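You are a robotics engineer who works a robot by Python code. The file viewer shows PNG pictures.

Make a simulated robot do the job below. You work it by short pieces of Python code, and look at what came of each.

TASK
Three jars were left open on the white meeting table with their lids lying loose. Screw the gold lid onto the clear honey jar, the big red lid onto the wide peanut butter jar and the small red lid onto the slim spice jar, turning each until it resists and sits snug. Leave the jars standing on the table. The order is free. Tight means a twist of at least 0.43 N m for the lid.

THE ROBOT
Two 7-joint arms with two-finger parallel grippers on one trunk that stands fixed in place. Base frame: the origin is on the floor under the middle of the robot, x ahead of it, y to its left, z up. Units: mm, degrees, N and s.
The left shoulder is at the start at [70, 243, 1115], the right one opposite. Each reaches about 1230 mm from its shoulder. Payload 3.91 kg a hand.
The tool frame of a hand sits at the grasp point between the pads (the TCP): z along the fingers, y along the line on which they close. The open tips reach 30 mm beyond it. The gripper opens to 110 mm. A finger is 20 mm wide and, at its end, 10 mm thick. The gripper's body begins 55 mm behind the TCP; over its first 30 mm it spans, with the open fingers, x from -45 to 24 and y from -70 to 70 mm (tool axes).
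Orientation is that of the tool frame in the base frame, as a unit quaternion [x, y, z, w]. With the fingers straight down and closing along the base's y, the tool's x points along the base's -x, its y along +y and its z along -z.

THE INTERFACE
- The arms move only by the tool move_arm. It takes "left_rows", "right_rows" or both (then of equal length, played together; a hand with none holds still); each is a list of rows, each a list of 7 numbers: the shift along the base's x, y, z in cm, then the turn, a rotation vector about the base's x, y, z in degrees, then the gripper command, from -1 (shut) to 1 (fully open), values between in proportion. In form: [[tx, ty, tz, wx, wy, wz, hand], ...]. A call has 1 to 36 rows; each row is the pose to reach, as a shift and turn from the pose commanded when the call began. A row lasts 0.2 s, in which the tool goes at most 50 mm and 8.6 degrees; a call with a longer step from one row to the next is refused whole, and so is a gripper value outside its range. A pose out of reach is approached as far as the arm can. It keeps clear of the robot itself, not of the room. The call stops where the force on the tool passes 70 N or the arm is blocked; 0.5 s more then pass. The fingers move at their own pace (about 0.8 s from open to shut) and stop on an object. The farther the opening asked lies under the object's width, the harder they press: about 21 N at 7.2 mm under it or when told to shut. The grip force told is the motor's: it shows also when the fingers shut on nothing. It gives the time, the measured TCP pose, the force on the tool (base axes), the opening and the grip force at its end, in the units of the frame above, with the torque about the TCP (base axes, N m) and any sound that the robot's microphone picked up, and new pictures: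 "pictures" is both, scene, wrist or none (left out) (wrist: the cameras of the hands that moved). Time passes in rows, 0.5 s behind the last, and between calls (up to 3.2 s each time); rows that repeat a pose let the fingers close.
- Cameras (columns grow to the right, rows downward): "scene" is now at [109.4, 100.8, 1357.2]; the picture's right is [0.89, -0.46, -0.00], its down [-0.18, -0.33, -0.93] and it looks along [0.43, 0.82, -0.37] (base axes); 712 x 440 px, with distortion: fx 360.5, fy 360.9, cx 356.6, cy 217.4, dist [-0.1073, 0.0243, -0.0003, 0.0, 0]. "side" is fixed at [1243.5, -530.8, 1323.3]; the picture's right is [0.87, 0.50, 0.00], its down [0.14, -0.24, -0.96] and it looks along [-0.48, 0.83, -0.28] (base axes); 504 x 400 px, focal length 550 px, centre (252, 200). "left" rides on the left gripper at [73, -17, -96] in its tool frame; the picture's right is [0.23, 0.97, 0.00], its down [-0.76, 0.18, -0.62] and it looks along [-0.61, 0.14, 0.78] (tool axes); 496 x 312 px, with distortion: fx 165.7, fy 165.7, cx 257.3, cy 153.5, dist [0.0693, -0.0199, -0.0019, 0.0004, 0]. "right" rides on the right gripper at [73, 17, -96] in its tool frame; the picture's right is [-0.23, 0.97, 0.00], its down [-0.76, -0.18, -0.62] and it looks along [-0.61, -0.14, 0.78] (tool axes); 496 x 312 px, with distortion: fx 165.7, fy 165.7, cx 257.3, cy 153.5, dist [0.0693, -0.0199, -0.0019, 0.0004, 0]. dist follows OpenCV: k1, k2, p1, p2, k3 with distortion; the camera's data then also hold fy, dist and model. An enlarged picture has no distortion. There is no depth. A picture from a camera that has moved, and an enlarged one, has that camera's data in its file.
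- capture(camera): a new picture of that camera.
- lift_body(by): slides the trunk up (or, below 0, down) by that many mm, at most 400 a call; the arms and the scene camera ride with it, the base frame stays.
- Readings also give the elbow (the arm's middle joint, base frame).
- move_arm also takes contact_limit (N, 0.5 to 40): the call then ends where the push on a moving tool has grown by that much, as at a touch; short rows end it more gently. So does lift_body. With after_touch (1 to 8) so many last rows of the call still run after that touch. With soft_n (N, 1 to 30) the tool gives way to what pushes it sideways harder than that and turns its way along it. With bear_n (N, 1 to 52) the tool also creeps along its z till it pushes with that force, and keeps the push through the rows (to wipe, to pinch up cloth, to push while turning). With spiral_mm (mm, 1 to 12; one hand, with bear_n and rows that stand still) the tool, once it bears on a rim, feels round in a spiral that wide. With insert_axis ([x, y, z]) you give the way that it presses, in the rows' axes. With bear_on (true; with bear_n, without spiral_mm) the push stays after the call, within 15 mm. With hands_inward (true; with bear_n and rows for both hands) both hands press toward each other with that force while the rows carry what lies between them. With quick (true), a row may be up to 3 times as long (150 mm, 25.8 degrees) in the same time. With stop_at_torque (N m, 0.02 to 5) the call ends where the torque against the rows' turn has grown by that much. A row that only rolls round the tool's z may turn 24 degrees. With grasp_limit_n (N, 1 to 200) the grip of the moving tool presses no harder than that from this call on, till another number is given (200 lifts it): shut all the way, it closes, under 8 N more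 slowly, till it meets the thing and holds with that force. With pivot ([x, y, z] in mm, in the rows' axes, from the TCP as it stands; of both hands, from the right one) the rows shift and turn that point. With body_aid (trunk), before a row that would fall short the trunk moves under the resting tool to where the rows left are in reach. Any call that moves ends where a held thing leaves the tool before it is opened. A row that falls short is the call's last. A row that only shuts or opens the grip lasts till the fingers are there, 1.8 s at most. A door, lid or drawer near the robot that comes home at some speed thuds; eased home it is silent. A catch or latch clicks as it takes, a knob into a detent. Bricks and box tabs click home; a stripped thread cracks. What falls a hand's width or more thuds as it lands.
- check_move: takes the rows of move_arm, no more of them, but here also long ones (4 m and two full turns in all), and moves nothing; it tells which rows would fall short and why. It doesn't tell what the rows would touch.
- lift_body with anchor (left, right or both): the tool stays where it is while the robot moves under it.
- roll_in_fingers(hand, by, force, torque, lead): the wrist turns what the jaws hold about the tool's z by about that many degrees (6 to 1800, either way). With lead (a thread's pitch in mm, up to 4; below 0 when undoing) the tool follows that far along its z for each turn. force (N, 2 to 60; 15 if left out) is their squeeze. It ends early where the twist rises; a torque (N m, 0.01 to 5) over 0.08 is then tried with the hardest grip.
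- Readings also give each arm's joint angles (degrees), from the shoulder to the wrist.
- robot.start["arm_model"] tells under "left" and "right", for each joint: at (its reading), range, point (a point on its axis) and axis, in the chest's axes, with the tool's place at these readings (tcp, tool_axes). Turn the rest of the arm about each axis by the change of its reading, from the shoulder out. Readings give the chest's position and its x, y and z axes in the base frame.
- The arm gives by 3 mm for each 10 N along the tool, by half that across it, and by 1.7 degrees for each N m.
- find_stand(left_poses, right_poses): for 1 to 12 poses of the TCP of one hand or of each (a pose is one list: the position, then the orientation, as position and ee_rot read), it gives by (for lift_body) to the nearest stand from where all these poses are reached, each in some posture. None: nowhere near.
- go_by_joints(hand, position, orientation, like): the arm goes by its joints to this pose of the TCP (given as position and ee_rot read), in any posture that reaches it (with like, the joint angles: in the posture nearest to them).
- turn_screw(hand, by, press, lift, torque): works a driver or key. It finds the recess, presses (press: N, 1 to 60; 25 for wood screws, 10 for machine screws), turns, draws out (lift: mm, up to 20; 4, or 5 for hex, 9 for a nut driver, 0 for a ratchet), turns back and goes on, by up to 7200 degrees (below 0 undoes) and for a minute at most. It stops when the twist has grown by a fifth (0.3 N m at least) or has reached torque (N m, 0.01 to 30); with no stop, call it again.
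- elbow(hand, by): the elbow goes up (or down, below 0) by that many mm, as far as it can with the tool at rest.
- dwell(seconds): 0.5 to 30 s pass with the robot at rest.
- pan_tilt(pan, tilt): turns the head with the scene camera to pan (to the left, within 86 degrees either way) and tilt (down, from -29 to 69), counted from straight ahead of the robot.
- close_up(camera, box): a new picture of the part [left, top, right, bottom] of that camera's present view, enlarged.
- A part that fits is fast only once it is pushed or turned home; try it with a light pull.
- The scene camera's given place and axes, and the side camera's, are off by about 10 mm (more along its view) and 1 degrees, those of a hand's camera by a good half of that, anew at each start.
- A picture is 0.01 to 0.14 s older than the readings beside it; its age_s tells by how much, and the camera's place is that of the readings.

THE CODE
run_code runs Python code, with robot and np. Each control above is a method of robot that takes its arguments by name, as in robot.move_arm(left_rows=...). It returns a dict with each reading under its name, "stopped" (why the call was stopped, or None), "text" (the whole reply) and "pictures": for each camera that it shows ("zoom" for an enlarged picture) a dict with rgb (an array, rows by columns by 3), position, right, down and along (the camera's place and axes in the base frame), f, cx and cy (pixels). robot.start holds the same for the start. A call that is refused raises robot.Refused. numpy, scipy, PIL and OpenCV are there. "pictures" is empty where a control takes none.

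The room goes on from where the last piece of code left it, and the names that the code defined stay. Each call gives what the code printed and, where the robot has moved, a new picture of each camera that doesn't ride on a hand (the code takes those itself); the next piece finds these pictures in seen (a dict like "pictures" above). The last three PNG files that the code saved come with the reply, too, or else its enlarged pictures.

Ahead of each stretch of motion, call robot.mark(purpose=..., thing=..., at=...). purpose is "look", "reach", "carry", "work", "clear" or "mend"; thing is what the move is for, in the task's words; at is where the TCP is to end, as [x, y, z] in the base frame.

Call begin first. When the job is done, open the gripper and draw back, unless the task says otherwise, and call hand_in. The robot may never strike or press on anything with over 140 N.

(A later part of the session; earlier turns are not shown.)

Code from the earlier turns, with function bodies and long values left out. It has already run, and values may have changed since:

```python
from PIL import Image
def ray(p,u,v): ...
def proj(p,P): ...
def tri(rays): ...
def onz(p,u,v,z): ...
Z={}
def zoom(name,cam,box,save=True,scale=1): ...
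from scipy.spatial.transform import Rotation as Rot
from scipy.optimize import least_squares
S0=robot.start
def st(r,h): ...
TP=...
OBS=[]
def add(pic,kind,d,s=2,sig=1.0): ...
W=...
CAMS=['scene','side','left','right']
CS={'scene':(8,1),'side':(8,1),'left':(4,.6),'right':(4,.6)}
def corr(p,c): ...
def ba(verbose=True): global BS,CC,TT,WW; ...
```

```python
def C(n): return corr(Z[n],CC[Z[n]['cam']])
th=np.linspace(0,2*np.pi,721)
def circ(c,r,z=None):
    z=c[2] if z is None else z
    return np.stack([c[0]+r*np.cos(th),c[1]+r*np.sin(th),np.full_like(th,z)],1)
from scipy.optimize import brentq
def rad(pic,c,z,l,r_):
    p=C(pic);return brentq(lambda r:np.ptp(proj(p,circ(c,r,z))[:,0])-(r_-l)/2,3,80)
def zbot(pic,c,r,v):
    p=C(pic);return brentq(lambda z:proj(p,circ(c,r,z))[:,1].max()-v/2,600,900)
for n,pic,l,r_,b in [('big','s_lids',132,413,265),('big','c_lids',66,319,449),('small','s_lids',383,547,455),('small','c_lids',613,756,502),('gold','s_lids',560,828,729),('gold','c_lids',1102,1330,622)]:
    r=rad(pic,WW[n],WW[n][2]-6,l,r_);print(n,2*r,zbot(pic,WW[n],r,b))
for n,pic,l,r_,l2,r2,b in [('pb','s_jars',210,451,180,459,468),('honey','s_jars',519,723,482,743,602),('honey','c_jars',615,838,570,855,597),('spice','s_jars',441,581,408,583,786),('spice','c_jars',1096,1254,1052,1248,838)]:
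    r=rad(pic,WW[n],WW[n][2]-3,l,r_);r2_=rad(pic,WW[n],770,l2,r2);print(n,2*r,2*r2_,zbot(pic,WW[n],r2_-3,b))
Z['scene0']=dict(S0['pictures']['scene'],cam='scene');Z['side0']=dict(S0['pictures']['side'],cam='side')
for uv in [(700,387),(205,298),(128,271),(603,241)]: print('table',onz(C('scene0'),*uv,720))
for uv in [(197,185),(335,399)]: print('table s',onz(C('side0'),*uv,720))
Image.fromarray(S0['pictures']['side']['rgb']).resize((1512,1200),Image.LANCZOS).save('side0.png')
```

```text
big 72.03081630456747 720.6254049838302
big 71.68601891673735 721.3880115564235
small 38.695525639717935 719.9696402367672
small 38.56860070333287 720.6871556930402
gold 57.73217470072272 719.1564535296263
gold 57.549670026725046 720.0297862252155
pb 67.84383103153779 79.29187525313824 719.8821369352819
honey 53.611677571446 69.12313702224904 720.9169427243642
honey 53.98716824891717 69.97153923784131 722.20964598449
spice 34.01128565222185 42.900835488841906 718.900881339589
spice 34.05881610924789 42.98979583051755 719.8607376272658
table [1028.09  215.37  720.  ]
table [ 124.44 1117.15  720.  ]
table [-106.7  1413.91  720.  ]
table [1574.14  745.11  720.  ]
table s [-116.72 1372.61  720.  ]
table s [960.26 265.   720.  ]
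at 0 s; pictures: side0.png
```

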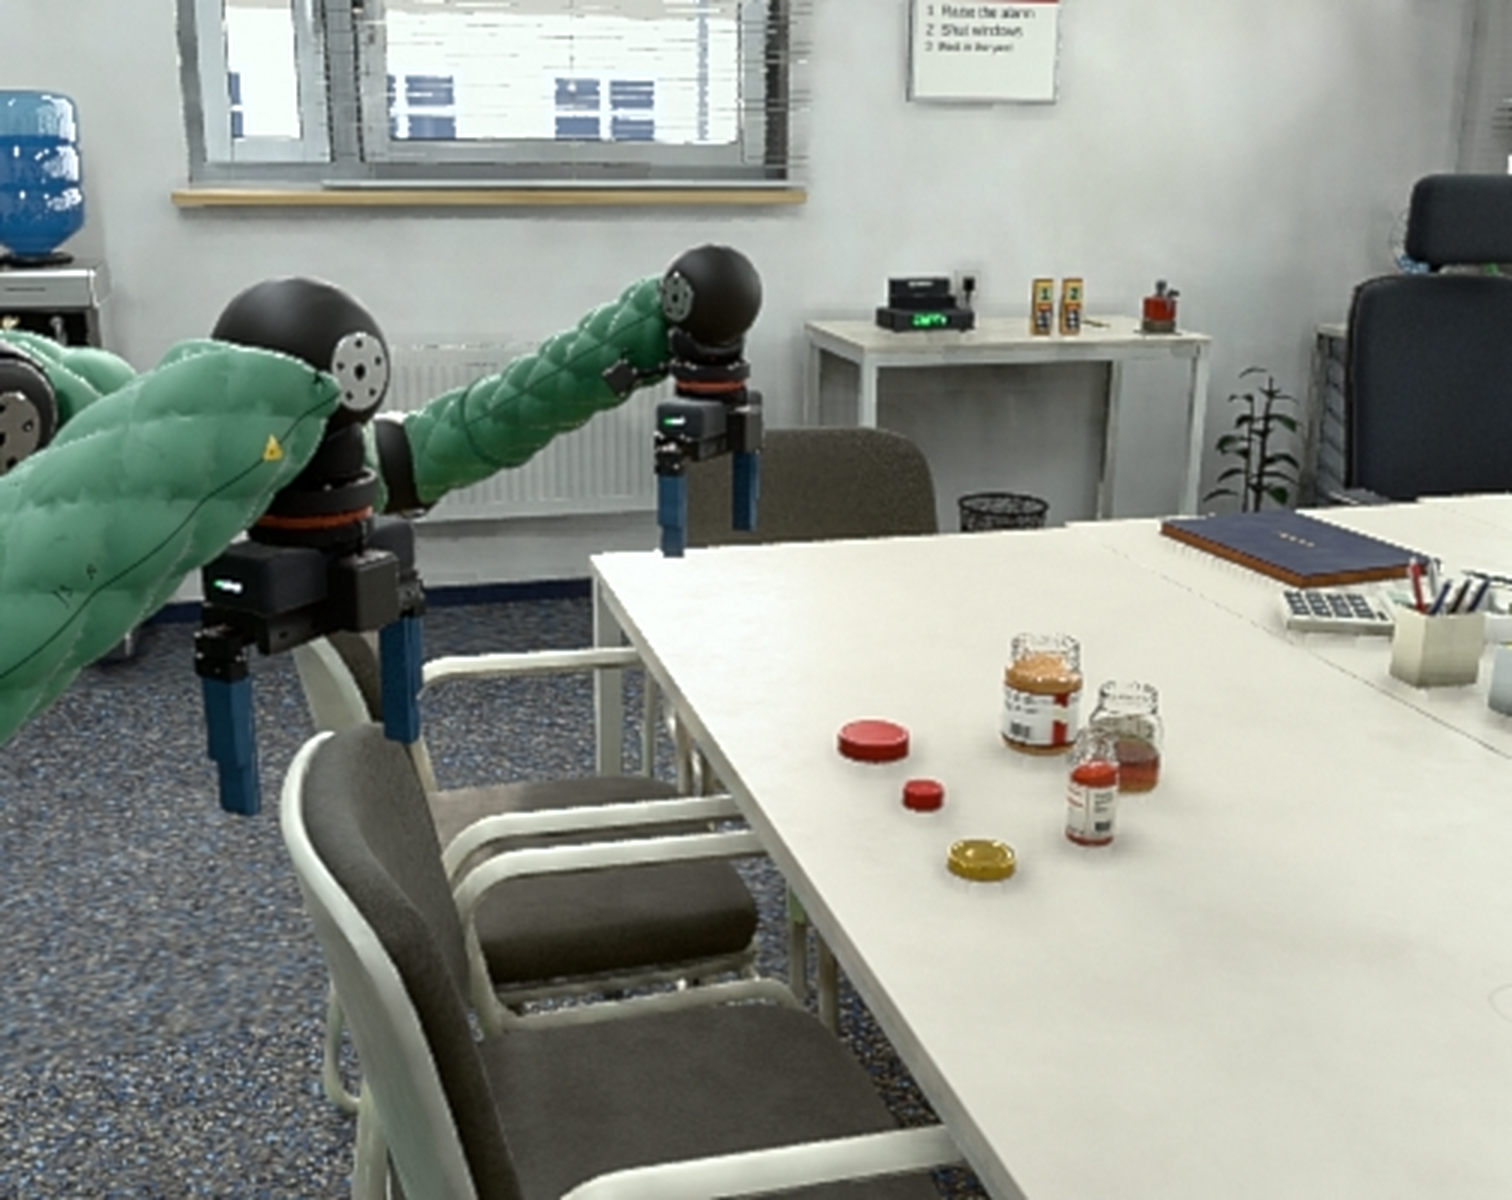

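```python
print('chair',tri([ray(C('side0'),115,243),ray(C('scene0'),345,419)]))
AM=S0['arm_model']
def fk(h,q,r=None):
    r=r or S0;m=AM[h];R=np.eye(3);t=np.zeros(3);pts=[]
    for i in range(7):
        a=np.array(m['axis'][i]);a=a/np.linalg.norm(a);p=np.array(m['point'][i])
        pts.append(R@p+t)
        Ri=Rot.from_rotvec(a*np.radians(q[i]-m['at'][i])).as_matrix()
        t=t+R@(p-Ri@p);R=R@Ri
    Cc=np.array(r['chest axes']).T;c=np.array(r['chest position'])
    return Cc@(R@np.array(m['tcp'])+t)+c,Cc@R@np.array(m['tool_axes']).T,[Cc@p+c for p in pts]
print(fk('left',S0['left_joint angles'])[:2])
RD=np.diag([-1.,1,-1])
def Ry(y): return Rot.from_euler('z',y,degrees=True).as_matrix()@RD
def ik(h,P,R,q0,r=None,w=.02):
    def f(q):
        p,Rq,_=fk(h,q,r);return np.r_[p-P,200*Rot.from_matrix(Rq@R.T).as_rotvec(),w*(q-np.array(q0))[:6]]
    s=least_squares(f,q0);return s.x,np.linalg.norm(s.fun[:6])
q=np.array(S0['left_joint angles'])
for P in ([540,780,900],[580,876,752],[717,979,870],[717,979,845],[776,679,752],[822,919,855],[822,919,835],[678,777,752],[837,782,850]):
    q,e=ik('left',np.array(P),Ry(0),q);print(P,q,e,fk('left',q)[2][3])
from scipy.interpolate import CubicSpline,PchipInterpolator
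def ease(n):
    # trapezoid-like smooth progress
    k=min(3,max(1,n//3));v=np.ones(n)
    for i in range(k): v[i]=v[-1-i]=(i+1)/(k+1)
    return np.cumsum(v)/v.sum()
def G(w): return float(np.clip(w/55-1,-1,1))
def bez(P,s):
    P=[np.array(p,float) for p in P]
    while len(P)>1:P=[a+(b-a)*s for a,b in zip(P,P[1:])]
    return P[0]
def path(p0,ctrl,rv=(0,0,0),g0=1,g1=None,step=40,rstep=8.4,nmin=2,n=None):
    g1=g0 if g1 is None else g1
    pts=np.array([bez([p0]+list(ctrl),s) for s in np.linspace(0,1,200)])
    L=np.r_[0,np.cumsum(np.linalg.norm(np.diff(pts,axis=0),axis=1))]+np.linspace(0,1e-6,200)
    rv=np.array(rv,float)
    if n is None:
        n=nmin
        while True:
            d=np.diff(np.r_[0,ease(n)]).max()
            if d*L[-1]<=step and d*np.linalg.norm(rv)<=rstep:break
            n+=1
    rows=[]
    for s in ease(n):
        p=np.array([np.interp(s*L[-1],L,pts[:,i]) for i in range(3)])
        rows.append([float(x) for x in np.r_[(p-p0)/10,rv*s,g0+(g1-g0)*s]])
    return rows
p0=np.array(S0['left_position'])
rows=path(p0,[[570,860,930],[580,875.7,800]],rv=(0,0,125),g0=1,g1=G(94))
print(len(rows));print(robot.check_move(left_rows=rows)['text'])
```

```text
chair (array([277.73, 463.96, 826.56]), [np.float64(11.879856143788304), np.float64(11.879856143788066)])
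(array([ 493.26,  684.45, 1001.76]), array([[-1.  , -0.  ,  0.01],
       [-0.  ,  1.  ,  0.  ],
       [-0.01,  0.  , -1.  ]]))
[540, 780, 900] [ -19.82   73.28   32.26  101.79   76.57 -104.2     2.68] 0.0021339162408935564 [ 52.82 766.69 975.93]
[580, 876, 752] [ -2.54  67.81  10.94  82.5   66.88 -94.67 -11.11] 0.006872047290875792 [ 97.22 746.44 915.89]
[717, 979, 870] [  49.95   58.46  -10.22   47.57   44.35 -104.89  -31.61] 0.018803698774592946 [313.91 700.51 957.41]
[717, 979, 845] [  48.26   57.98   -9.85   47.     44.6  -103.07  -31.7 ] 0.0003244918176736565 [311.91 698.2  947.9 ]
[776, 679, 752] [  32.07   50.11  -13.4    79.4    51.49 -105.04    0.29] 0.004148626355890624 [287.8  652.52 834.81]
[822, 919, 855] [  63.15   49.68  -19.55   35.17   39.3  -100.3   -30.44] 0.018301333700885096 [406.02 647.34 983.99]
[822, 919, 835] [ 62.12  49.32 -19.38  34.4   39.45 -98.81 -30.63] 0.00016123955480423118 [405.78 645.17 976.89]
[678, 777, 752] [  17.5    56.78    0.16   83.13   55.15 -103.78   -6.  ] 0.010645695917214383 [194.03 695.53 843.76]
[837, 782, 850] [  50.05   47.38  -13.36   59.29   42.35 -108.98  -14.77] 0.008193794973547667 [378.32 635.21 903.6 ]
18
every row is in reach
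at 0 s; pictures: scene, side
```

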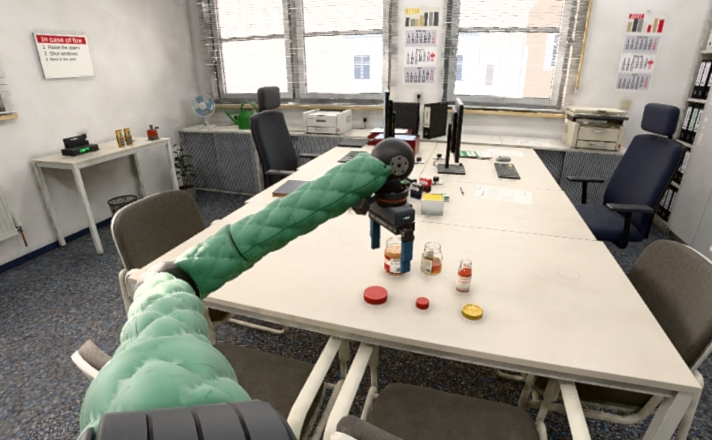

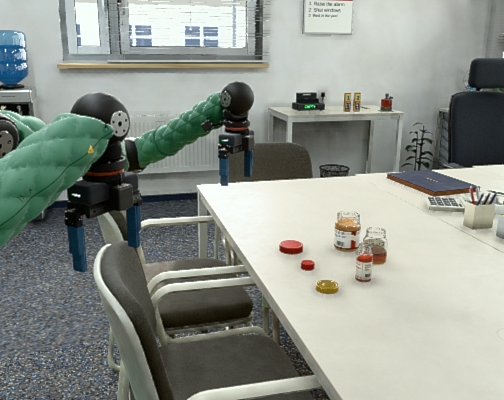

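```python
for z in (800,830,860,890):
    print(z,'Lchair corner',onz(C('scene0'),89,340,z),'Rchair',onz(C('scene0'),346,416,z),onz(C('scene0'),395,435,z),'side',onz(C('side0'),120,242,z),onz(C('side0'),105,270,z),onz(C('side0'),135,300,z))
    print('   far chair',onz(C('scene0'),180,190,z),onz(C('scene0'),150,195,z),onz(C('side0'),295,143,z),onz(C('side0'),270,142.5,z))
zoom('t1','scene',[60,300,420,440],scale=2);zoom('t2','side',[80,190,220,330],scale=2)
```

```text
800 Lchair corner [-146.27  937.11  800.  ] Rchair [297.3 500.3 800. ] [351.73 428.64 800.  ] side [242.02 506.4  800.  ] [343.28 345.42 800.  ] [510.44 260.7  800.  ]
   far chair [ 118.12 2044.52  800.  ] [ -24.88 2039.43  800.  ] [  -9.17 2138.07  800.  ] [-131.16 2079.69  800.  ]
830 Lchair corner [-131.84  892.17  830.  ] Rchair [287.56 479.16 830.  ] [339.02 411.4  830.  ] side [299.35 446.79 830.  ] [394.8  295.03 830.  ] [552.39 215.17 830.  ]
   far chair [ 118.15 1939.22  830.  ] [ -17.06 1934.41  830.  ] [  62.56 1984.93  830.  ] [ -52.44 1929.89  830.  ]
860 Lchair corner [-117.4   847.22  860.  ] Rchair [277.82 458.02 860.  ] [326.31 394.17 860.  ] side [356.68 387.17 860.  ] [446.33 244.65 860.  ] [594.33 169.64 860.  ]
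   far chair [ 118.17 1833.92  860.  ] [  -9.25 1829.39  860.  ] [ 134.29 1831.79  860.  ] [  26.28 1780.1   860.  ]
890 Lchair corner [-102.97  802.28  890.  ] Rchair [268.08 436.88 890.  ] [313.61 376.93 890.  ] side [414.01 327.56 890.  ] [497.85 194.26 890.  ] [636.27 124.11 890.  ]
   far chair [ 118.2  1728.62  890.  ] [  -1.43 1724.37  890.  ] [ 206.01 1678.64  890.  ] [ 105.  1630.3  890. ]
at 0 s; pictures: t1.png, t2.png
```

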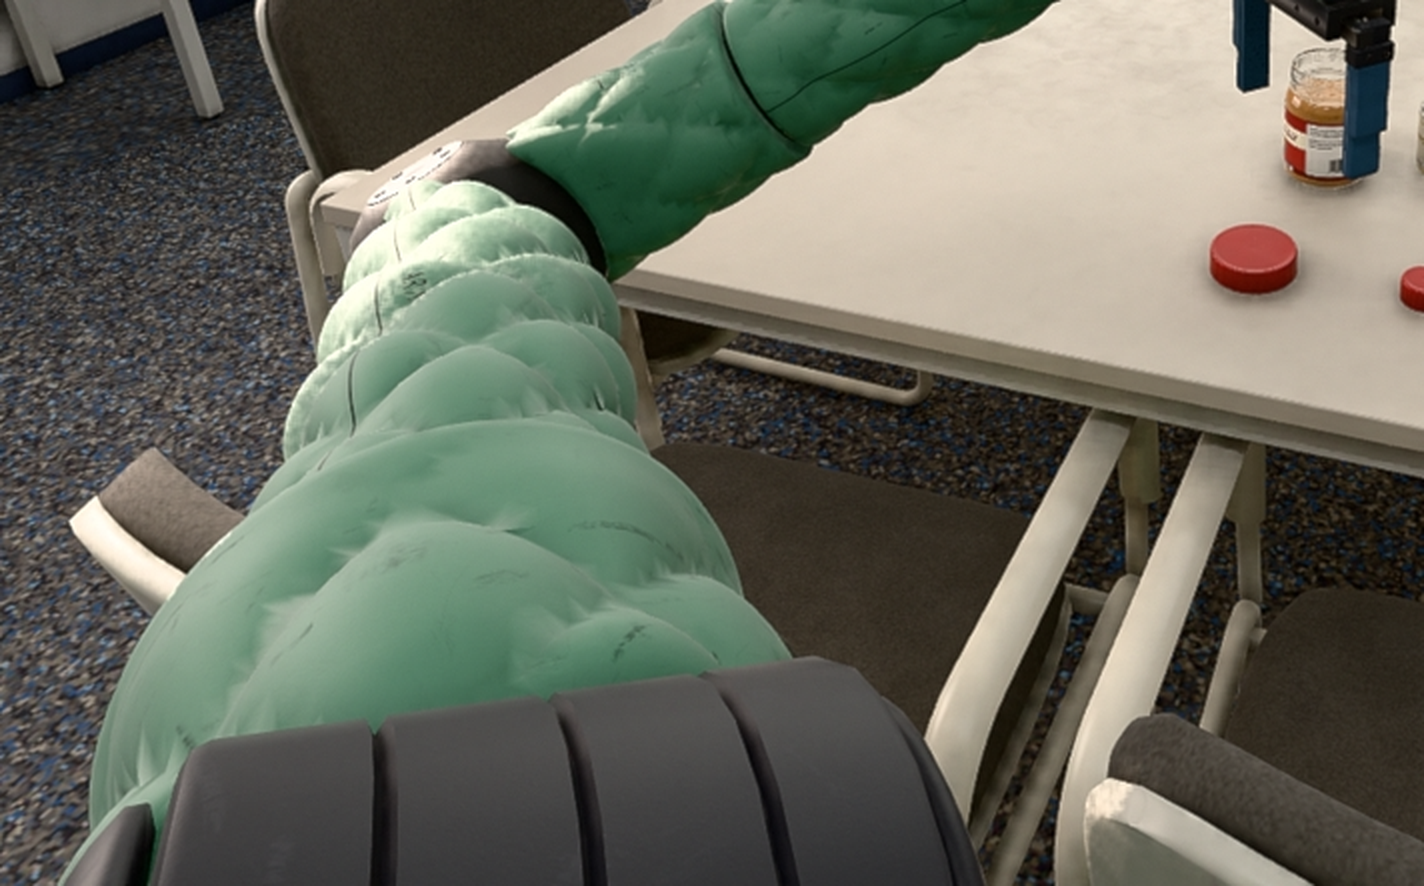

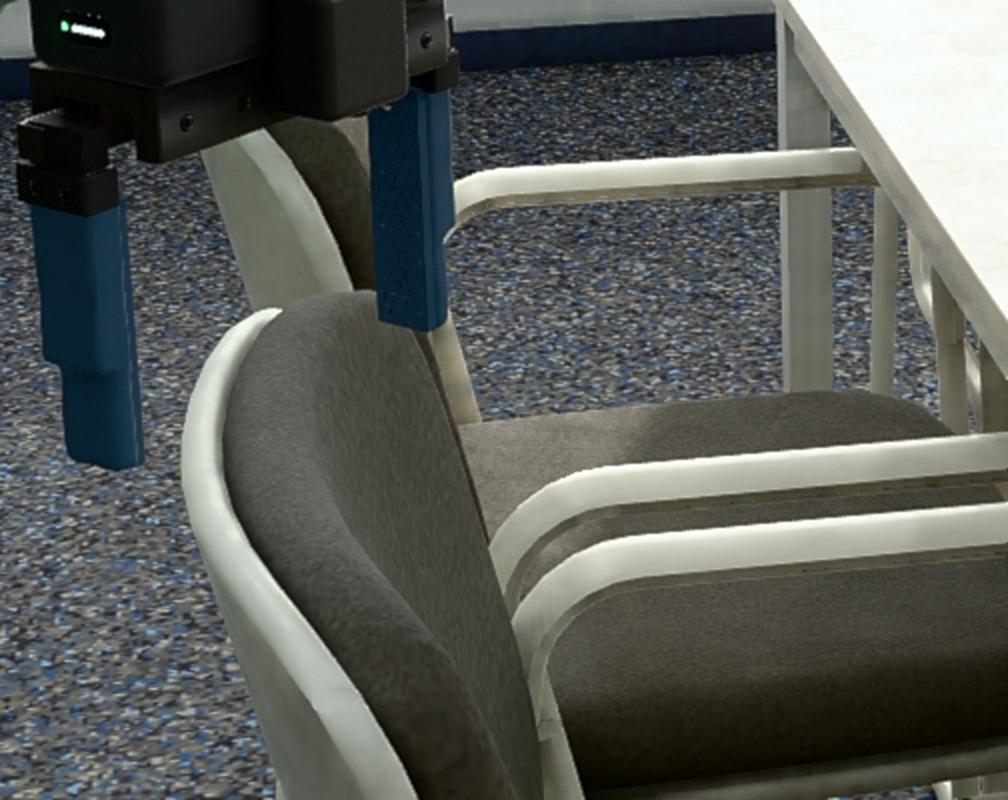

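```python
LAST=S0
def yaw(r,h='left'):
    M=Rot.from_quat(r[h+'_ee_rot']).as_matrix()@RD
    return np.degrees(np.arctan2(M[1,0],M[0,0]))
def show(r,hs=('left',)):
    global LAST;LAST=r
    print('t',r['time'],'stopped:',r['stopped'])
    for h in hs:
        R=Rot.from_quat(r[h+'_ee_rot']).as_matrix()
        print(' ',h,r[h+'_position'],'yaw %.1f'%yaw(r,h),'z',np.round(R[:,2],3).tolist(),'F',r[h+'_wrist_force'],'T',r[h+'_wrist_torque'],'w',r[h+'_width'],r[h+'_finger_force'],'\n     q',r[h+'_joint angles'],'elbow',r[h+'_elbow'])
    ex={k:v for k,v in r.items() if k not in S0}
    if ex:print(ex)
def zoom(name,cam,box,save=True,scale=2):
    p=robot.close_up(camera=cam,box=[int(round(b)) for b in box])['pictures']['zoom'];return keep(name,cam,p,save,scale)
def keep(name,cam,p,save=True,scale=2):
    p['cam']=cam;p['st']={h:st(LAST,h) for h in('left','right')};Z[name]=p
    if save:
        im=Image.fromarray(p['rgb']);im.resize((int(im.width*scale),int(im.height*scale)),Image.LANCZOS).save(name+'.png')
    return p
def cap(name,cam,save=True,scale=2): return keep(name,cam,robot.capture(camera=cam)['pictures'][cam],save,scale)
robot.mark(purpose='reach',thing='big red lid',at=[580,875.7,753])
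rows=path(p0,[[570,860,930],[580,875.7,800]],rv=(0,0,120),g0=1,g1=G(94))
r=robot.move_arm(left_rows=rows);print(r['text']);show(r)
cap('l1','left');
```

```text
time: 4.7
left_position: [579.1, 874.5, 801.6]
left_ee_rot: [0.867, -0.498, -0.002, 0.001]
left_wrist_force: [-0.6, 0.6, -0.5]
left_wrist_torque: [-0.02, -0.02, -0.02]
left_width: 95.2
left_finger_force: 0.1
left_joint angles: [-29.3, 85.0, 22.2, 86.1, 85.9, -82.3, 114.5]
left_elbow: [84.1, 781.8, 1069.1]
right_position: [636.9, 68.2, 1018.9]
right_ee_rot: [0.0, 1.0, 0.0, -0.001]
right_wrist_force: [-0.7, -0.3, -0.6]
right_wrist_torque: [-0.01, 0.01, 0.01]
right_width: 110.3
right_finger_force: 0.1
right_joint angles: [75.7, 19.1, -62.8, 112.0, 84.7, -115.4, 88.4]
right_elbow: [580.9, -387.2, 1002.0]
left joints allow a turn about the tool's z of: [280.0, -50.0]
trunk travel left (down, up): [-560.0, 380.0]
chest position: [7.3, 5.5, 1113.7]
chest axes: [[1.0, -0.0001, -0.0076], [0.0001, 1.0, -0.0052], [0.0076, 0.0052, 1.0]]
head pan, tilt: [62.4, 21.4]
t 4.7 stopped: None
  left [579.1, 874.5, 801.6] yaw 120.3 z [-0.004, 0.0, -1.0] F [-0.6, 0.6, -0.5] T [-0.02, -0.02, -0.02] w 95.2 0.1 
     q [-29.3, 85.0, 22.2, 86.1, 85.9, -82.3, 114.5] elbow [84.1, 781.8, 1069.1]
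{"left joints allow a turn about the tool's z of": [280.0, -50.0]}
at 5 s; pictures: scene, side, l1.png
```

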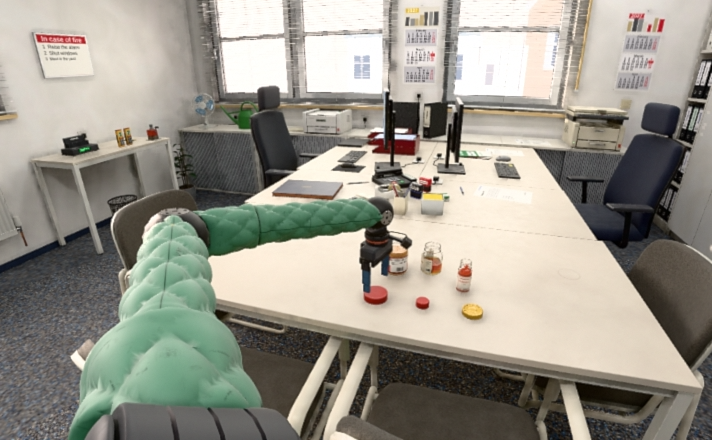

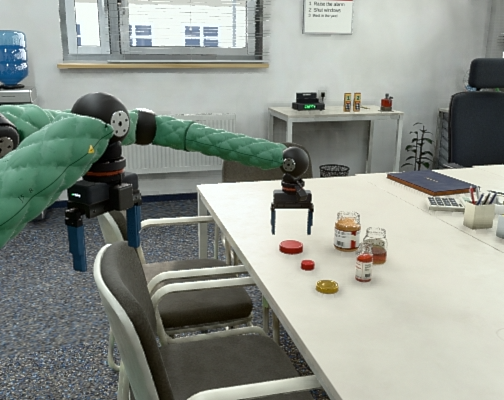

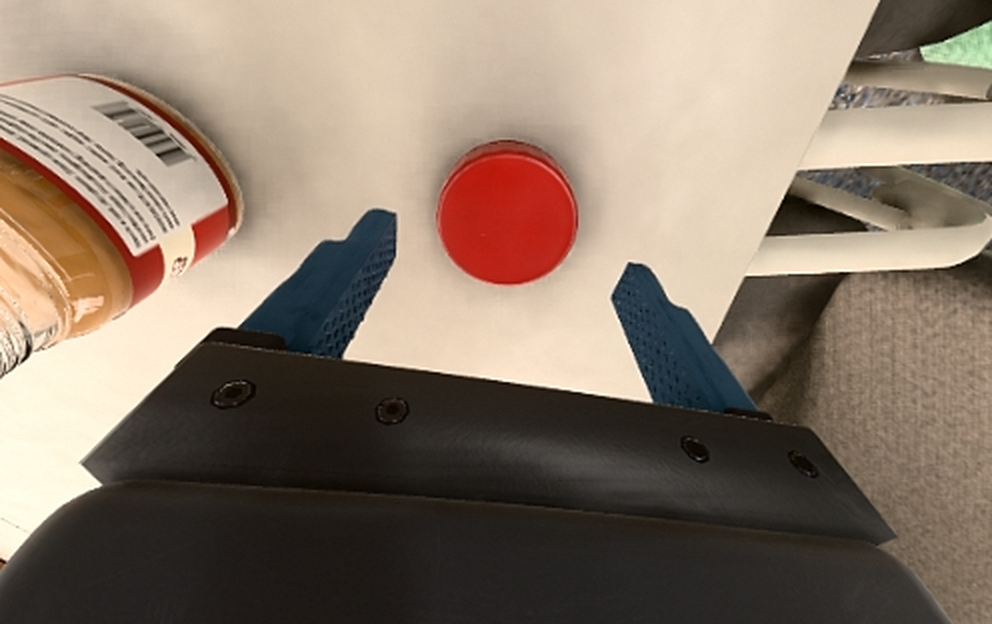

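```python
from PIL import ImageDraw
def overlay(name,circs=(),pts=(),scale=2,out=None):
    p=C(name);im=Image.fromarray(p['rgb']);im=im.resize((im.width*scale,im.height*scale),Image.LANCZOS);d=ImageDraw.Draw(im)
    for c in circs:
        for u,v in proj(p,c[::10])*scale: d.rectangle([u-.6,v-.6,u+.6,v+.6],fill=(0,255,0))
    for P in pts:
        u,v=proj(p,P)[0]*scale;d.line([u-6,v,u-2,v],fill=(0,255,255));d.line([u+2,v,u+6,v],fill=(0,255,255));d.line([u,v-6,u,v-2],fill=(0,255,255));d.line([u,v+2,u,v+6],fill=(0,255,255))
    im.save((out or name)+'.png')
def tips(h='left',r=None):
    s=st(r or LAST,h);return [s['p']+s['R']@np.array([a*9.8,b*(s['w']/2+.3),30]) for a in(1,-1) for b in(1,-1)]
zoom('l1z','left',[175,60,335,161],save=False);overlay('l1z',[circ(WW['big'],36)],[WW['big']]+tips())
zoom('s1z','side',[250,195,334,262],save=False);overlay('s1z',[circ(WW['big'],36)],[WW['big']]+tips())
zoom('c1z','scene',[325,240,443,313],save=False);overlay('c1z',[circ(WW['big'],36)],[WW['big']]+tips())
```

```text
at 5 s; pictures: l1z.png, s1z.png, c1z.png
```

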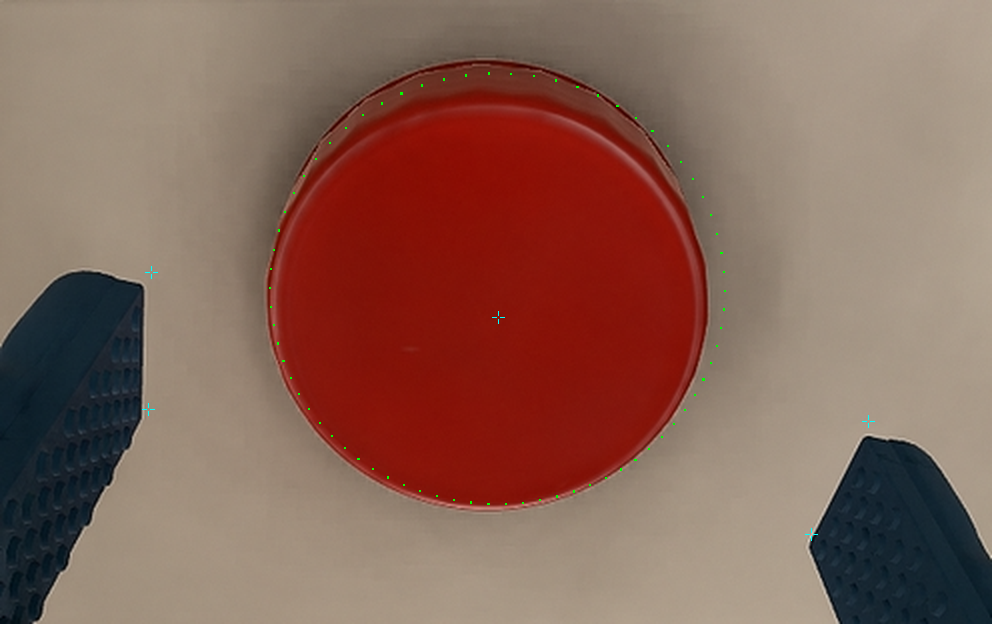

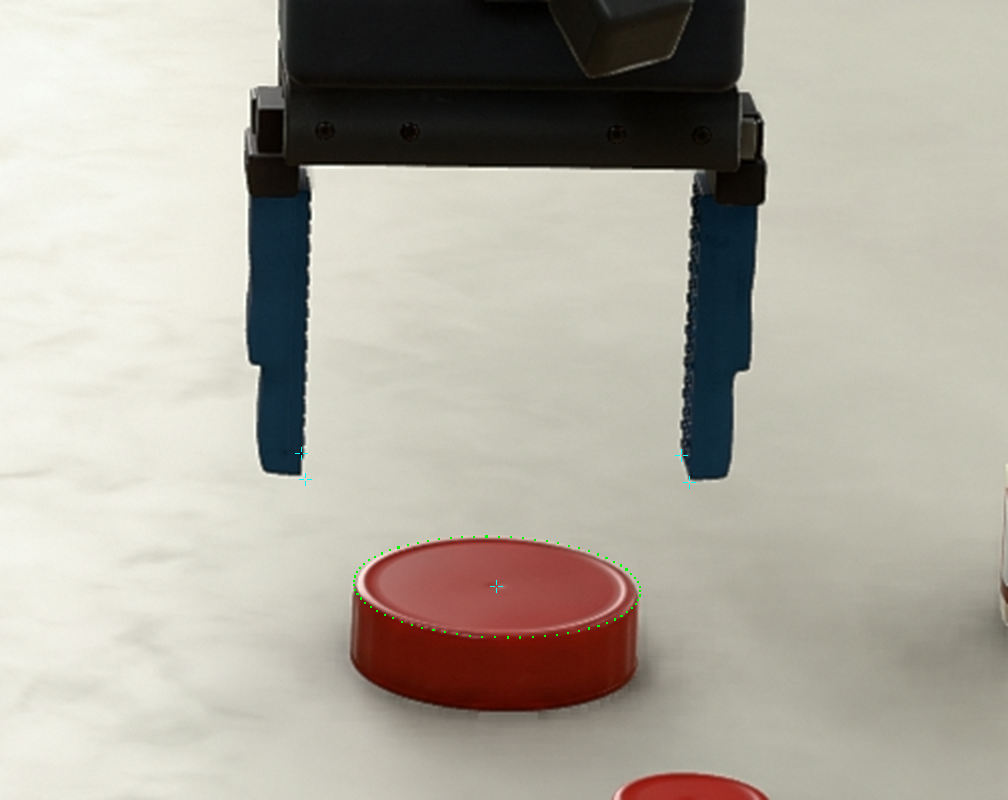

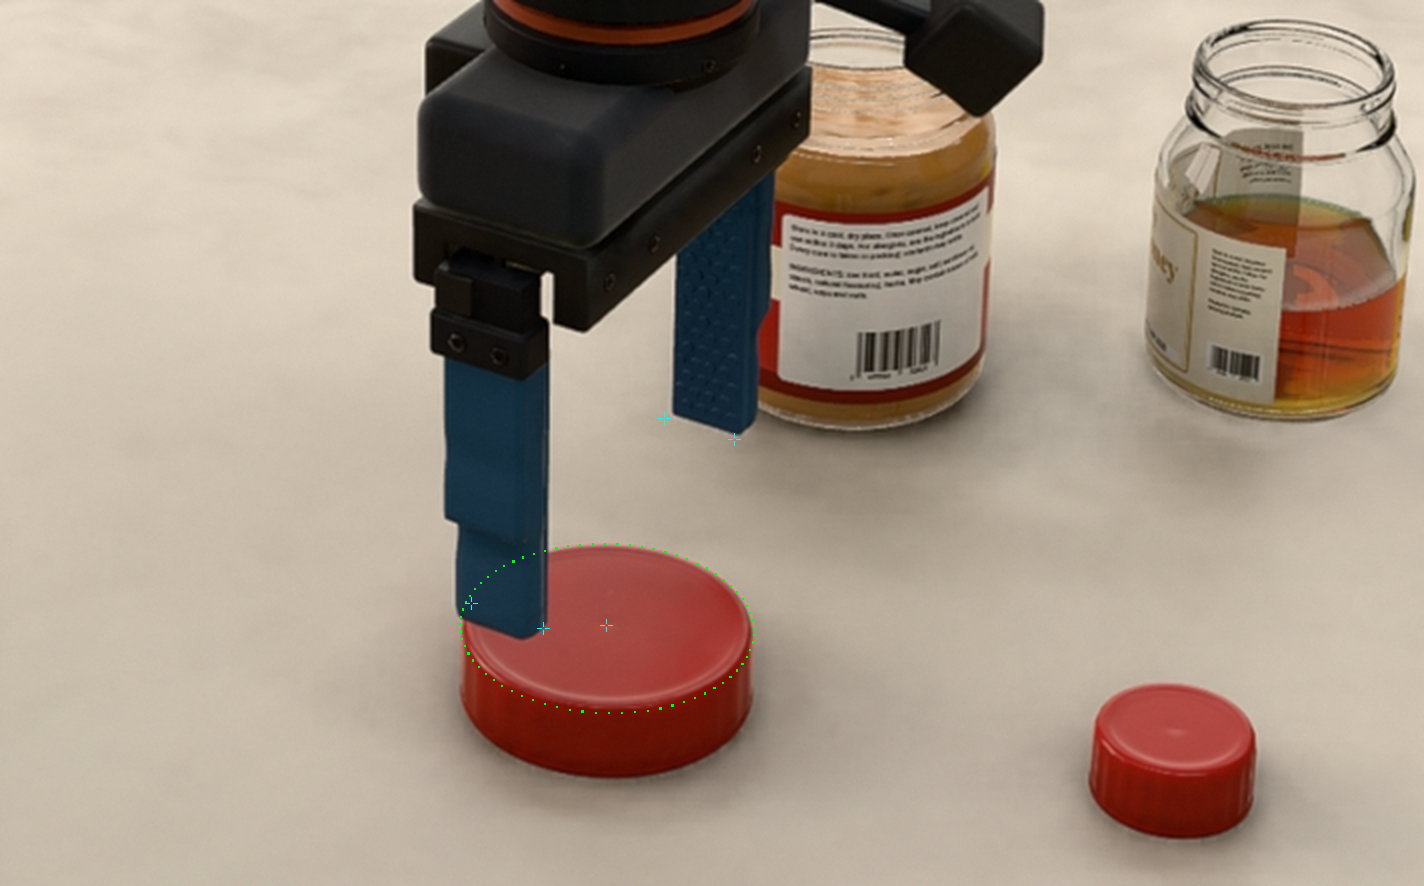

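```python
for n in ('left0','l_lids','l1','l1z'):
    p=Z[n];s=p['st']['left'];print(n,s['R'].T@(p['position']-s['p']),np.round(s['R'].T@p['along'],4).tolist(),np.round(s['R'].T@p['right'],4).tolist(),p['f'],p['cx'],p['cy'],p['rgb'].shape)
for n,uv in (('left0',(646,266)),('l_lids',(724,208)),('left0',(626,299)),('l_lids',(668,311)),('l1',(629,263)),('l1z',(866,437)),('l1',(611,298)),('l1z',(809,546)),('l1z',(144,285)),('l1z',(142,417))):
    o,d=ray(C(n),uv[0]/2,uv[1]/2);s=Z[n]['st']['left'];o=s['R'].T@(o-s['p']);d=s['R'].T@d;print(n,o+d*(30-o[2])/d[2])
overlay('l_lids',[],tips('left',S0));overlay('left0',[],tips('left',S0))
```

```text
left0 [ 73.59 -16.41 -96.29] [-0.6069, 0.1409, 0.7822] [0.2284, 0.9735, 0.0018] 165.7 257.3 153.5 (312, 496, 3)
l_lids [ 73.59 -16.41 -96.29] [-0.6069, 0.1409, 0.7822] [0.2284, 0.9735, 0.0018] 500.9 167.6 165.7 (312, 496, 3)
l1 [ 72.27 -16.97 -97.64] [-0.6056, 0.1424, 0.7829] [0.227, 0.9739, -0.0014] 165.7 257.3 153.5 (312, 496, 3)
l1z [ 72.27 -16.97 -97.64] [-0.6056, 0.1424, 0.7829] [0.227, 0.9739, -0.0014] 521.0 254.9 287.6 (312, 496, 3)
left0 [ 9.21 56.03 30.  ]
l_lids [ 9.28 55.42 30.  ]
left0 [-9.   55.35 30.  ]
l_lids [-9.65 55.43 30.  ]
l1 [ 7.18 48.79 30.  ]
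l1z [ 7.4 48.7 30. ]
l1 [-12.01  48.8   30.  ]
l1z [-11.86  48.41  30.  ]
l1z [  7.94 -48.78  30.  ]
l1z [-11.13 -48.76  30.  ]
at 5 s; pictures: l_lids.png, left0.png
```

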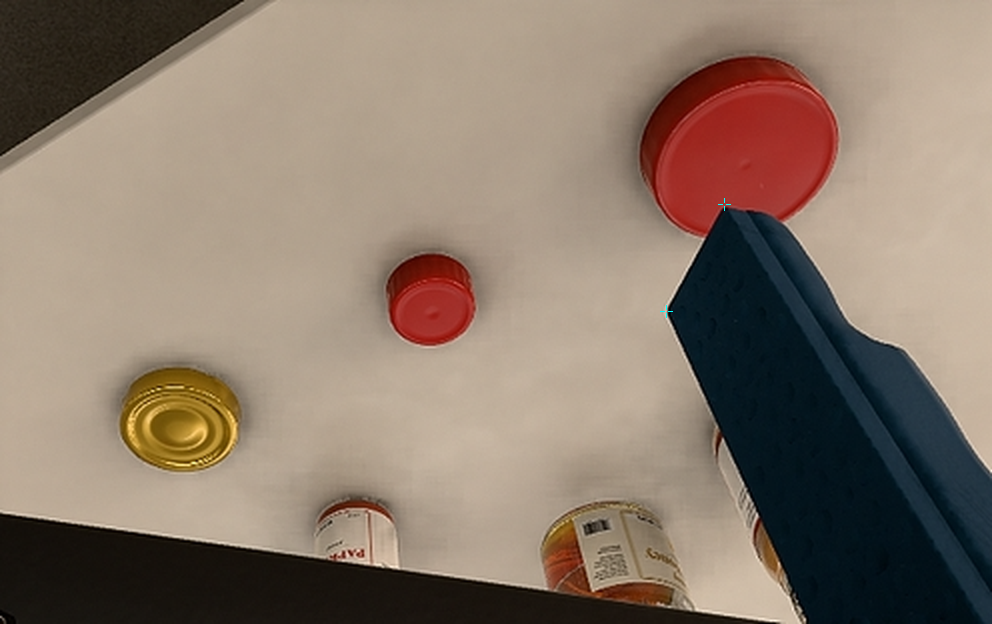

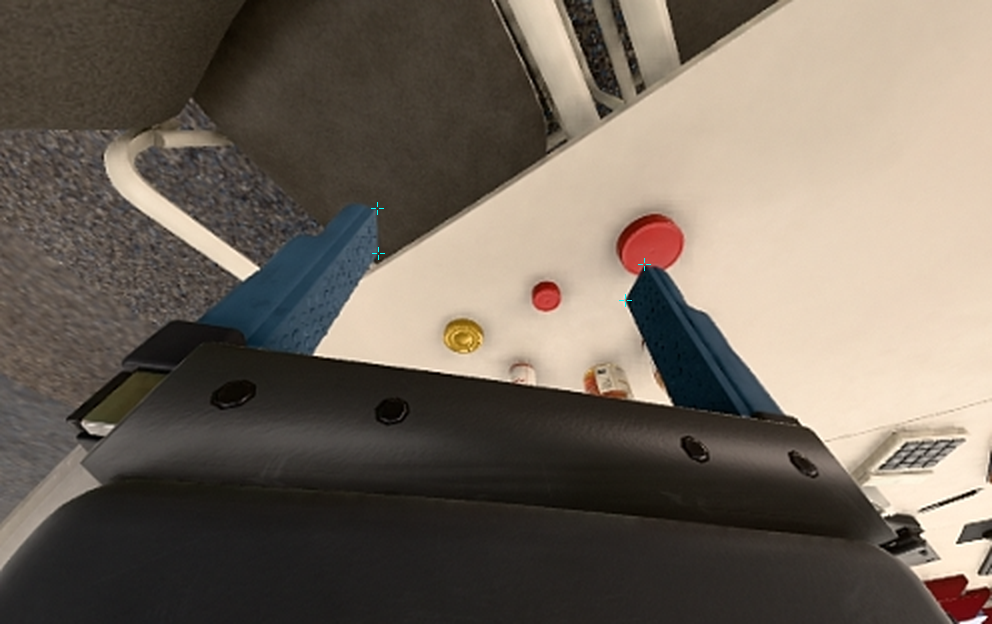

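```python
def mount(h):
    s=1 if h=='left' else -1
    rt=np.array([.2285*s,.9735,0]);al=np.array([-.606,.1423*s,.7826]);al/=np.linalg.norm(al);rt-=al*(al@rt);rt/=np.linalg.norm(rt)
    return np.array([73.1,-17.15*s,-96.2]),np.stack([rt,np.cross(al,rt),al],1)
def tcpcam(p,h,w):
    t,Mc=mount(h);M=np.stack([p['right'],p['down'],p['along']],1);U,_,Vt=np.linalg.svd(M@Mc.T);R=U@Vt
    return dict(p=p['position']-R@t,R=R,w=w)
NOW={}
def now(hs=('left',)):
    for h in hs:
        NOW[h]=tcpcam(robot.capture(camera=h)['pictures'][h],h,LAST[h+'_width'])
        M=NOW[h]['R']@RD
        print('now',h,NOW[h]['p'],'yaw %.2f'%np.degrees(np.arctan2(M[1,0],M[0,0])),np.round(NOW[h]['R'][:,2],4).tolist())
s0={'left':tcpcam(Z['left0'],'left',110),'right':tcpcam(Z['right0'],'right',110)};print(s0['left']['p'],s0['right']['p'])
now(('left','right'))
print(robot.capture(camera='left')['text'])
for k in Z: Z[k]['st']=dict(NOW) if k in('l1','l1z','s1z','c1z') else s0
def keep(name,cam,p,save=True,scale=2):
    p['cam']=cam;p['st']=dict(NOW);Z[name]=p
    if save:
        im=Image.fromarray(p['rgb']);im.resize((int(im.width*scale),int(im.height*scale)),Image.LANCZOS).save(name+'.png')
    return p
def tips(h='left'):
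    s=NOW[h];return [s['p']+s['R']@np.array([a*9.8,b*(s['w']/2+.4),30]) for a in(1,-1) for b in(1,-1)]
add('l1z','left',{'t++':(866,437),'t-+':(809,546),'t+-':(144,285),'t--':(142,417)},sig=1.5)
add('s1z','left',{'b+3':(324,130),'b+2':(409,131),'b+1':(616,133),'b+0':(701,134),'t++':(301,475),'t+-':(690,479)})
add('c1z','left',{'b+3':(608,282),'b+2':(654,243),'b+1':(757,154),'b+0':(797,119),'t--':(673,413),'t+-':(741,434)})
add('s1z','w',{'big':(496,585)});add('c1z','w',{'big':(606,625)})
ba()
def fitcirc(pic,uvs,z,s=2):
    P=np.array([onz(C(pic),u/s,v/s,z) for u,v in uvs])[:,:2]
    r=least_squares(lambda x:np.linalg.norm(P-x[:2],axis=1)-x[2],np.r_[P.mean(0),20]);return r.x,r.fun
print(fitcirc('l1z',[(269,300),(707,290),(490,511),(330,450),(650,443)],738.5))
print(fitcirc('l1z',[(279,300),(698,290),(485,106),(620,154),(340,160),(490,506)],740))
```

```text
[500.52 689.28 995.04] [ 637.27   68.51 1018.32]
now left [578.55 875.08 803.01] yaw 120.17 [-0.0051, -0.001, -1.0]
now right [ 637.19   68.49 1018.58] yaw -0.02 [-0.0011, -0.0035, -1.0]
taken
cost 21.88202406440629 74 bs [ 23.34  45.79  25.11 -63.81]
scene [ 6.17  0.77 14.03 -0.8  -0.09  0.34] [1.14 0.72 2.22 0.05 0.08 0.1 ]
side [-1.34  0.17 -2.75  0.2   0.09 -0.5 ] [1.26 0.93 1.83 0.04 0.05 0.07]
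left [-1.35  1.45  3.95  0.5   0.66  0.38] [0.22 0.27 0.4  0.08 0.09 0.12]
right [-2.17 -0.98  0.98  0.08  0.42 -0.13] [0.42 0.41 0.42 0.23 0.23 0.19]
t++ [ 9.71  0.69 30.  ]
t-+ [-9.67  0.65 29.91]
t+- [ 9.86 -0.57 29.97]
t-- [-9.6  -0.56 30.12]
fs+ [  5.85 -16.11 -48.27]
fs- [ -5.31 -16.13 -48.26]
led [  6.54 -56.56 -87.63]
big [578.89 877.82 739.37] [0.35 0.59 0.48]
small [677.78 779.12 737.15] [0.5  0.65 0.56]
gold [776.09 680.7  732.48] [0.62 0.69 0.58]
pb [716.29 982.83 828.43] [0.76 1.91 0.88]
honey [821.28 922.72 814.63] [0.57 0.97 0.67]
spice [836.66 784.66 818.22] [0.62 0.85 0.65]
(array([578.79, 878.21,  35.52]), array([-0.18,  0.16, -0.05,  0.25, -0.17]))
(array([579.32, 877.55,  33.94]), array([-0.46, -0.1 ,  0.23, -0.23,  0.34,  0.21]))
at 5 s; pictures: none, as the robot has not moved
```

```python
GC={'left':G(94),'right':1.}
def lrows(ctrl,dyaw=0,g1=None,level=True,**kw):
    s=NOW['left'];g0=GC['left']
    rows=path(s['p'],ctrl,rv=(0,0,dyaw),g0=g0,g1=g1,**kw)
    tv=np.cross(s['R'][:,2],[0,0,-1]) if level else np.zeros(3)
    for row,e in zip(rows,ease(len(rows))):
        row[3:6]=[float(x) for x in np.degrees((Rot.from_rotvec([0,0,np.radians(dyaw*e)])*Rot.from_rotvec(tv*e)).as_rotvec())]
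    return rows
def grip(rows,g,n=1): return rows+[rows[-1][:6]+[g]]*n
def mv(L=None,R=None,**kw):
    a={}
    if L is not None:a['left_rows']=L
    if R is not None:a['right_rows']=R
    r=robot.move_arm(**a,**kw)
    hs=[h for h,x in(('left',L),('right',R)) if x is not None]
    for h,x in(('left',L),('right',R)):
        if x is not None:GC[h]=x[-1][6]
    show(r,hs);now(hs);return r
robot.mark(purpose='reach',thing='big red lid',at=[578.9,878,753])
rows=grip(lrows([[578.9,878,785],[578.9,878,753]],step=20),-1)
r=mv(rows)
zoom('l2z','left',[150,60,370,200],save=False);overlay('l2z',[circ(NOW['left']['p'],35.5,738.5)],tips())
zoom('s2z','side',[250,200,334,267],save=False);overlay('s2z',[circ(NOW['left']['p'],35.7,738.5)],tips())
```

```text
t 7.5 stopped: None
  left [578.3, 877.7, 750.9] yaw 120.0 z [0.003, 0.001, -1.0] F [-1.5, -0.1, -0.1] T [-0.03, -0.04, 0.01] w 72.5 20.5 
     q [-31.3, 89.0, 14.4, 84.2, 90.6, -72.6, 113.8] elbow [100.0, 783.5, 1094.6]
{"left joints allow a turn about the tool's z of": [280.0, -60.0]}
now left [578.13 878.52 752.49] yaw 120.01 [0.0025, 0.0021, -1.0]
at 8 s; pictures: scene, side, l2z.png, s2z.png
```

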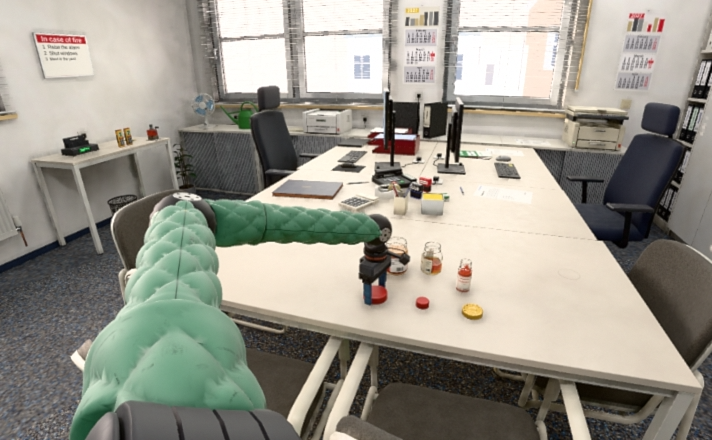

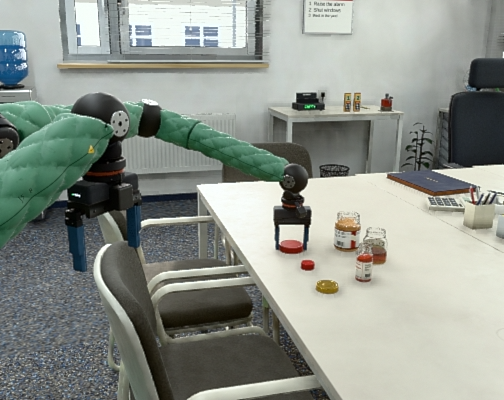

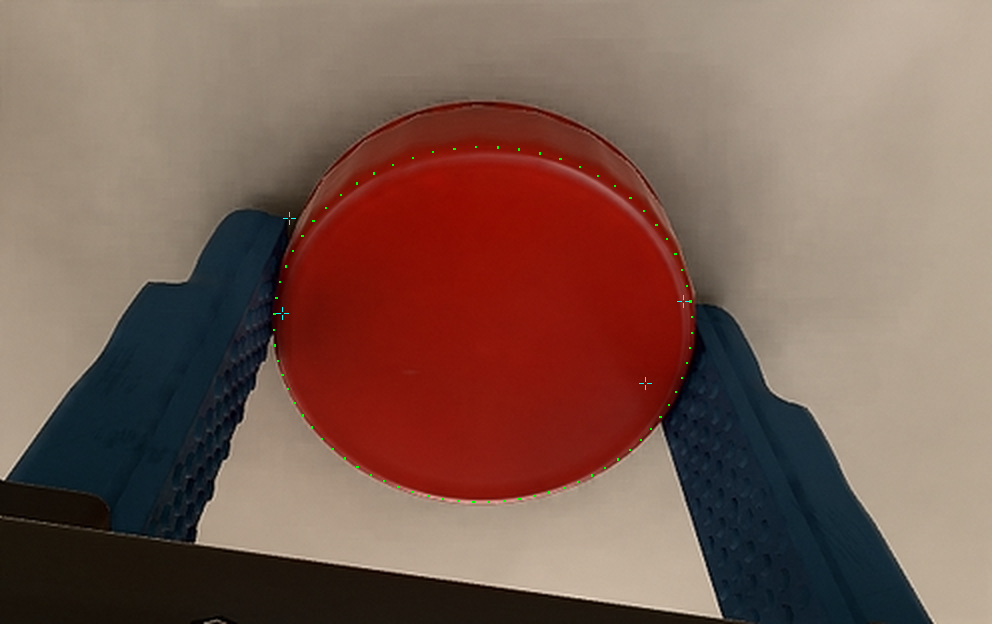

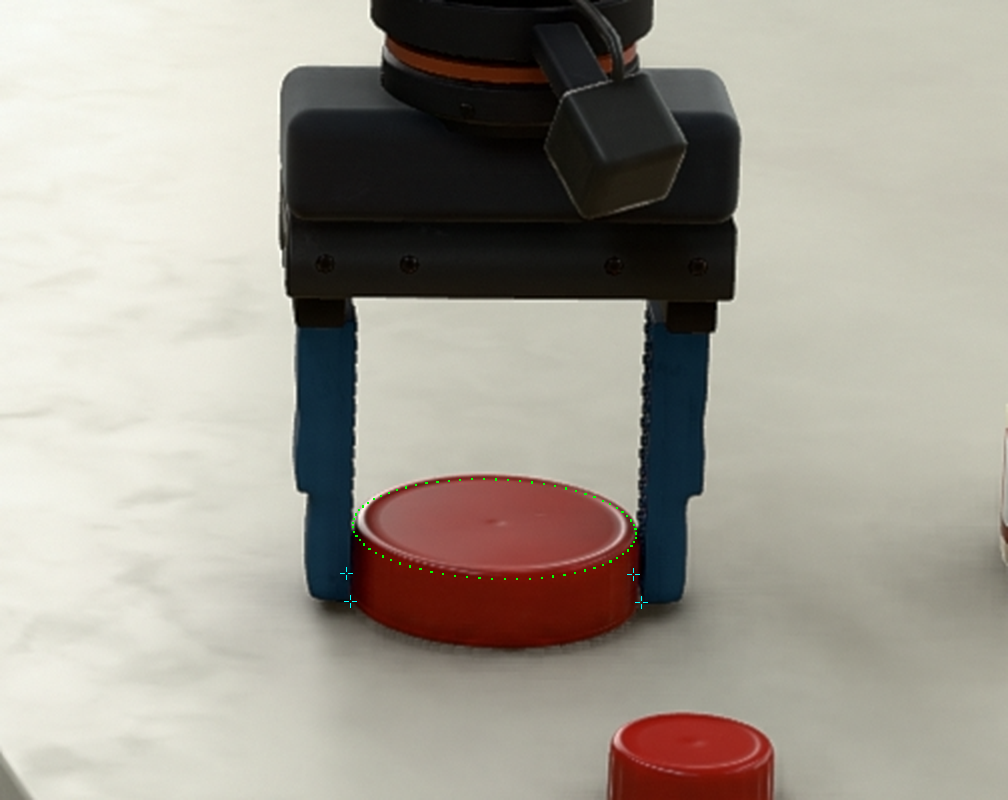

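```python
J=WW['pb']
rows=lrows([[578,878.5,885],[625,914,905],[J[0],J[1],900],[J[0],J[1],873]],dyaw=72,step=32)
for x in rows:
    p=NOW['left']['p']+np.array(x[:3])*10;print(p,np.linalg.norm(p[:2]-J[:2]))
c=robot.check_move(left_rows=rows)['text'];print(c)
if c.startswith('every'):
    robot.mark(purpose='carry',thing='big red lid',at=[float(J[0]),float(J[1]),855])
    r=mv(rows)
    s=NOW['left'];lc=s['p']+s['R']@[0,0,13.1]
    zoom('s3z','side',[305,168,389,235],save=False);overlay('s3z',[circ(lc,36,lc[2]-19.5),circ(J,33)],tips()+[lc])
    zoom('c3z','scene',[338,205,456,278],save=False);overlay('c3z',[circ(lc,36,lc[2]-19.5),circ(J,33)],tips()+[lc])
    zoom('l3z','left',[150,40,370,180],save=False);overlay('l3z',[circ(J,33),circ(J,39.7,795),circ(J,39.7,728)],tips()+[lc])
```

```text
[578.18 878.56 760.07] 173.0499274891746
[578.69 878.96 775.22] 172.40958144760825
[580.71 880.5  797.82] 169.86414989589397
[586.74 885.07 827.14] 162.29862076086184
[598.21 893.74 853.72] 147.91848943600664
[615.86 907.06 874.27] 125.80875122148048
[637.8  923.63 886.83] 98.31380865152433
[661.57 941.56 892.32] 68.54139524376738
[685.74 959.8  891.93] 38.25790200777722
[703.47 973.17 887.22] 16.051397083928606
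[713.9  981.03 879.76] 2.9978554872633074
[716.29 982.83 873.  ] 0.0
every row is in reach
t 10.5 stopped: None
  left [715.7, 982.4, 870.4] yaw -168.1 z [0.006, 0.001, -1.0] F [0.7, 0.5, 0.3] T [0.01, -0.01, 0.03] w 72.5 21.6 
     q [-57.8, 116.0, 20.7, 50.7, 127.7, -69.7, 163.5] elbow [296.3, 723.1, 1219.5]
{"left joints allow a turn about the tool's z of": [330.0, -10.0]}
now left [715.39 983.41 871.01] yaw -168.00 [0.0034, 0.0019, -1.0]
at 10 s; pictures: scene, side, s3z.png, c3z.png, l3z.png
```

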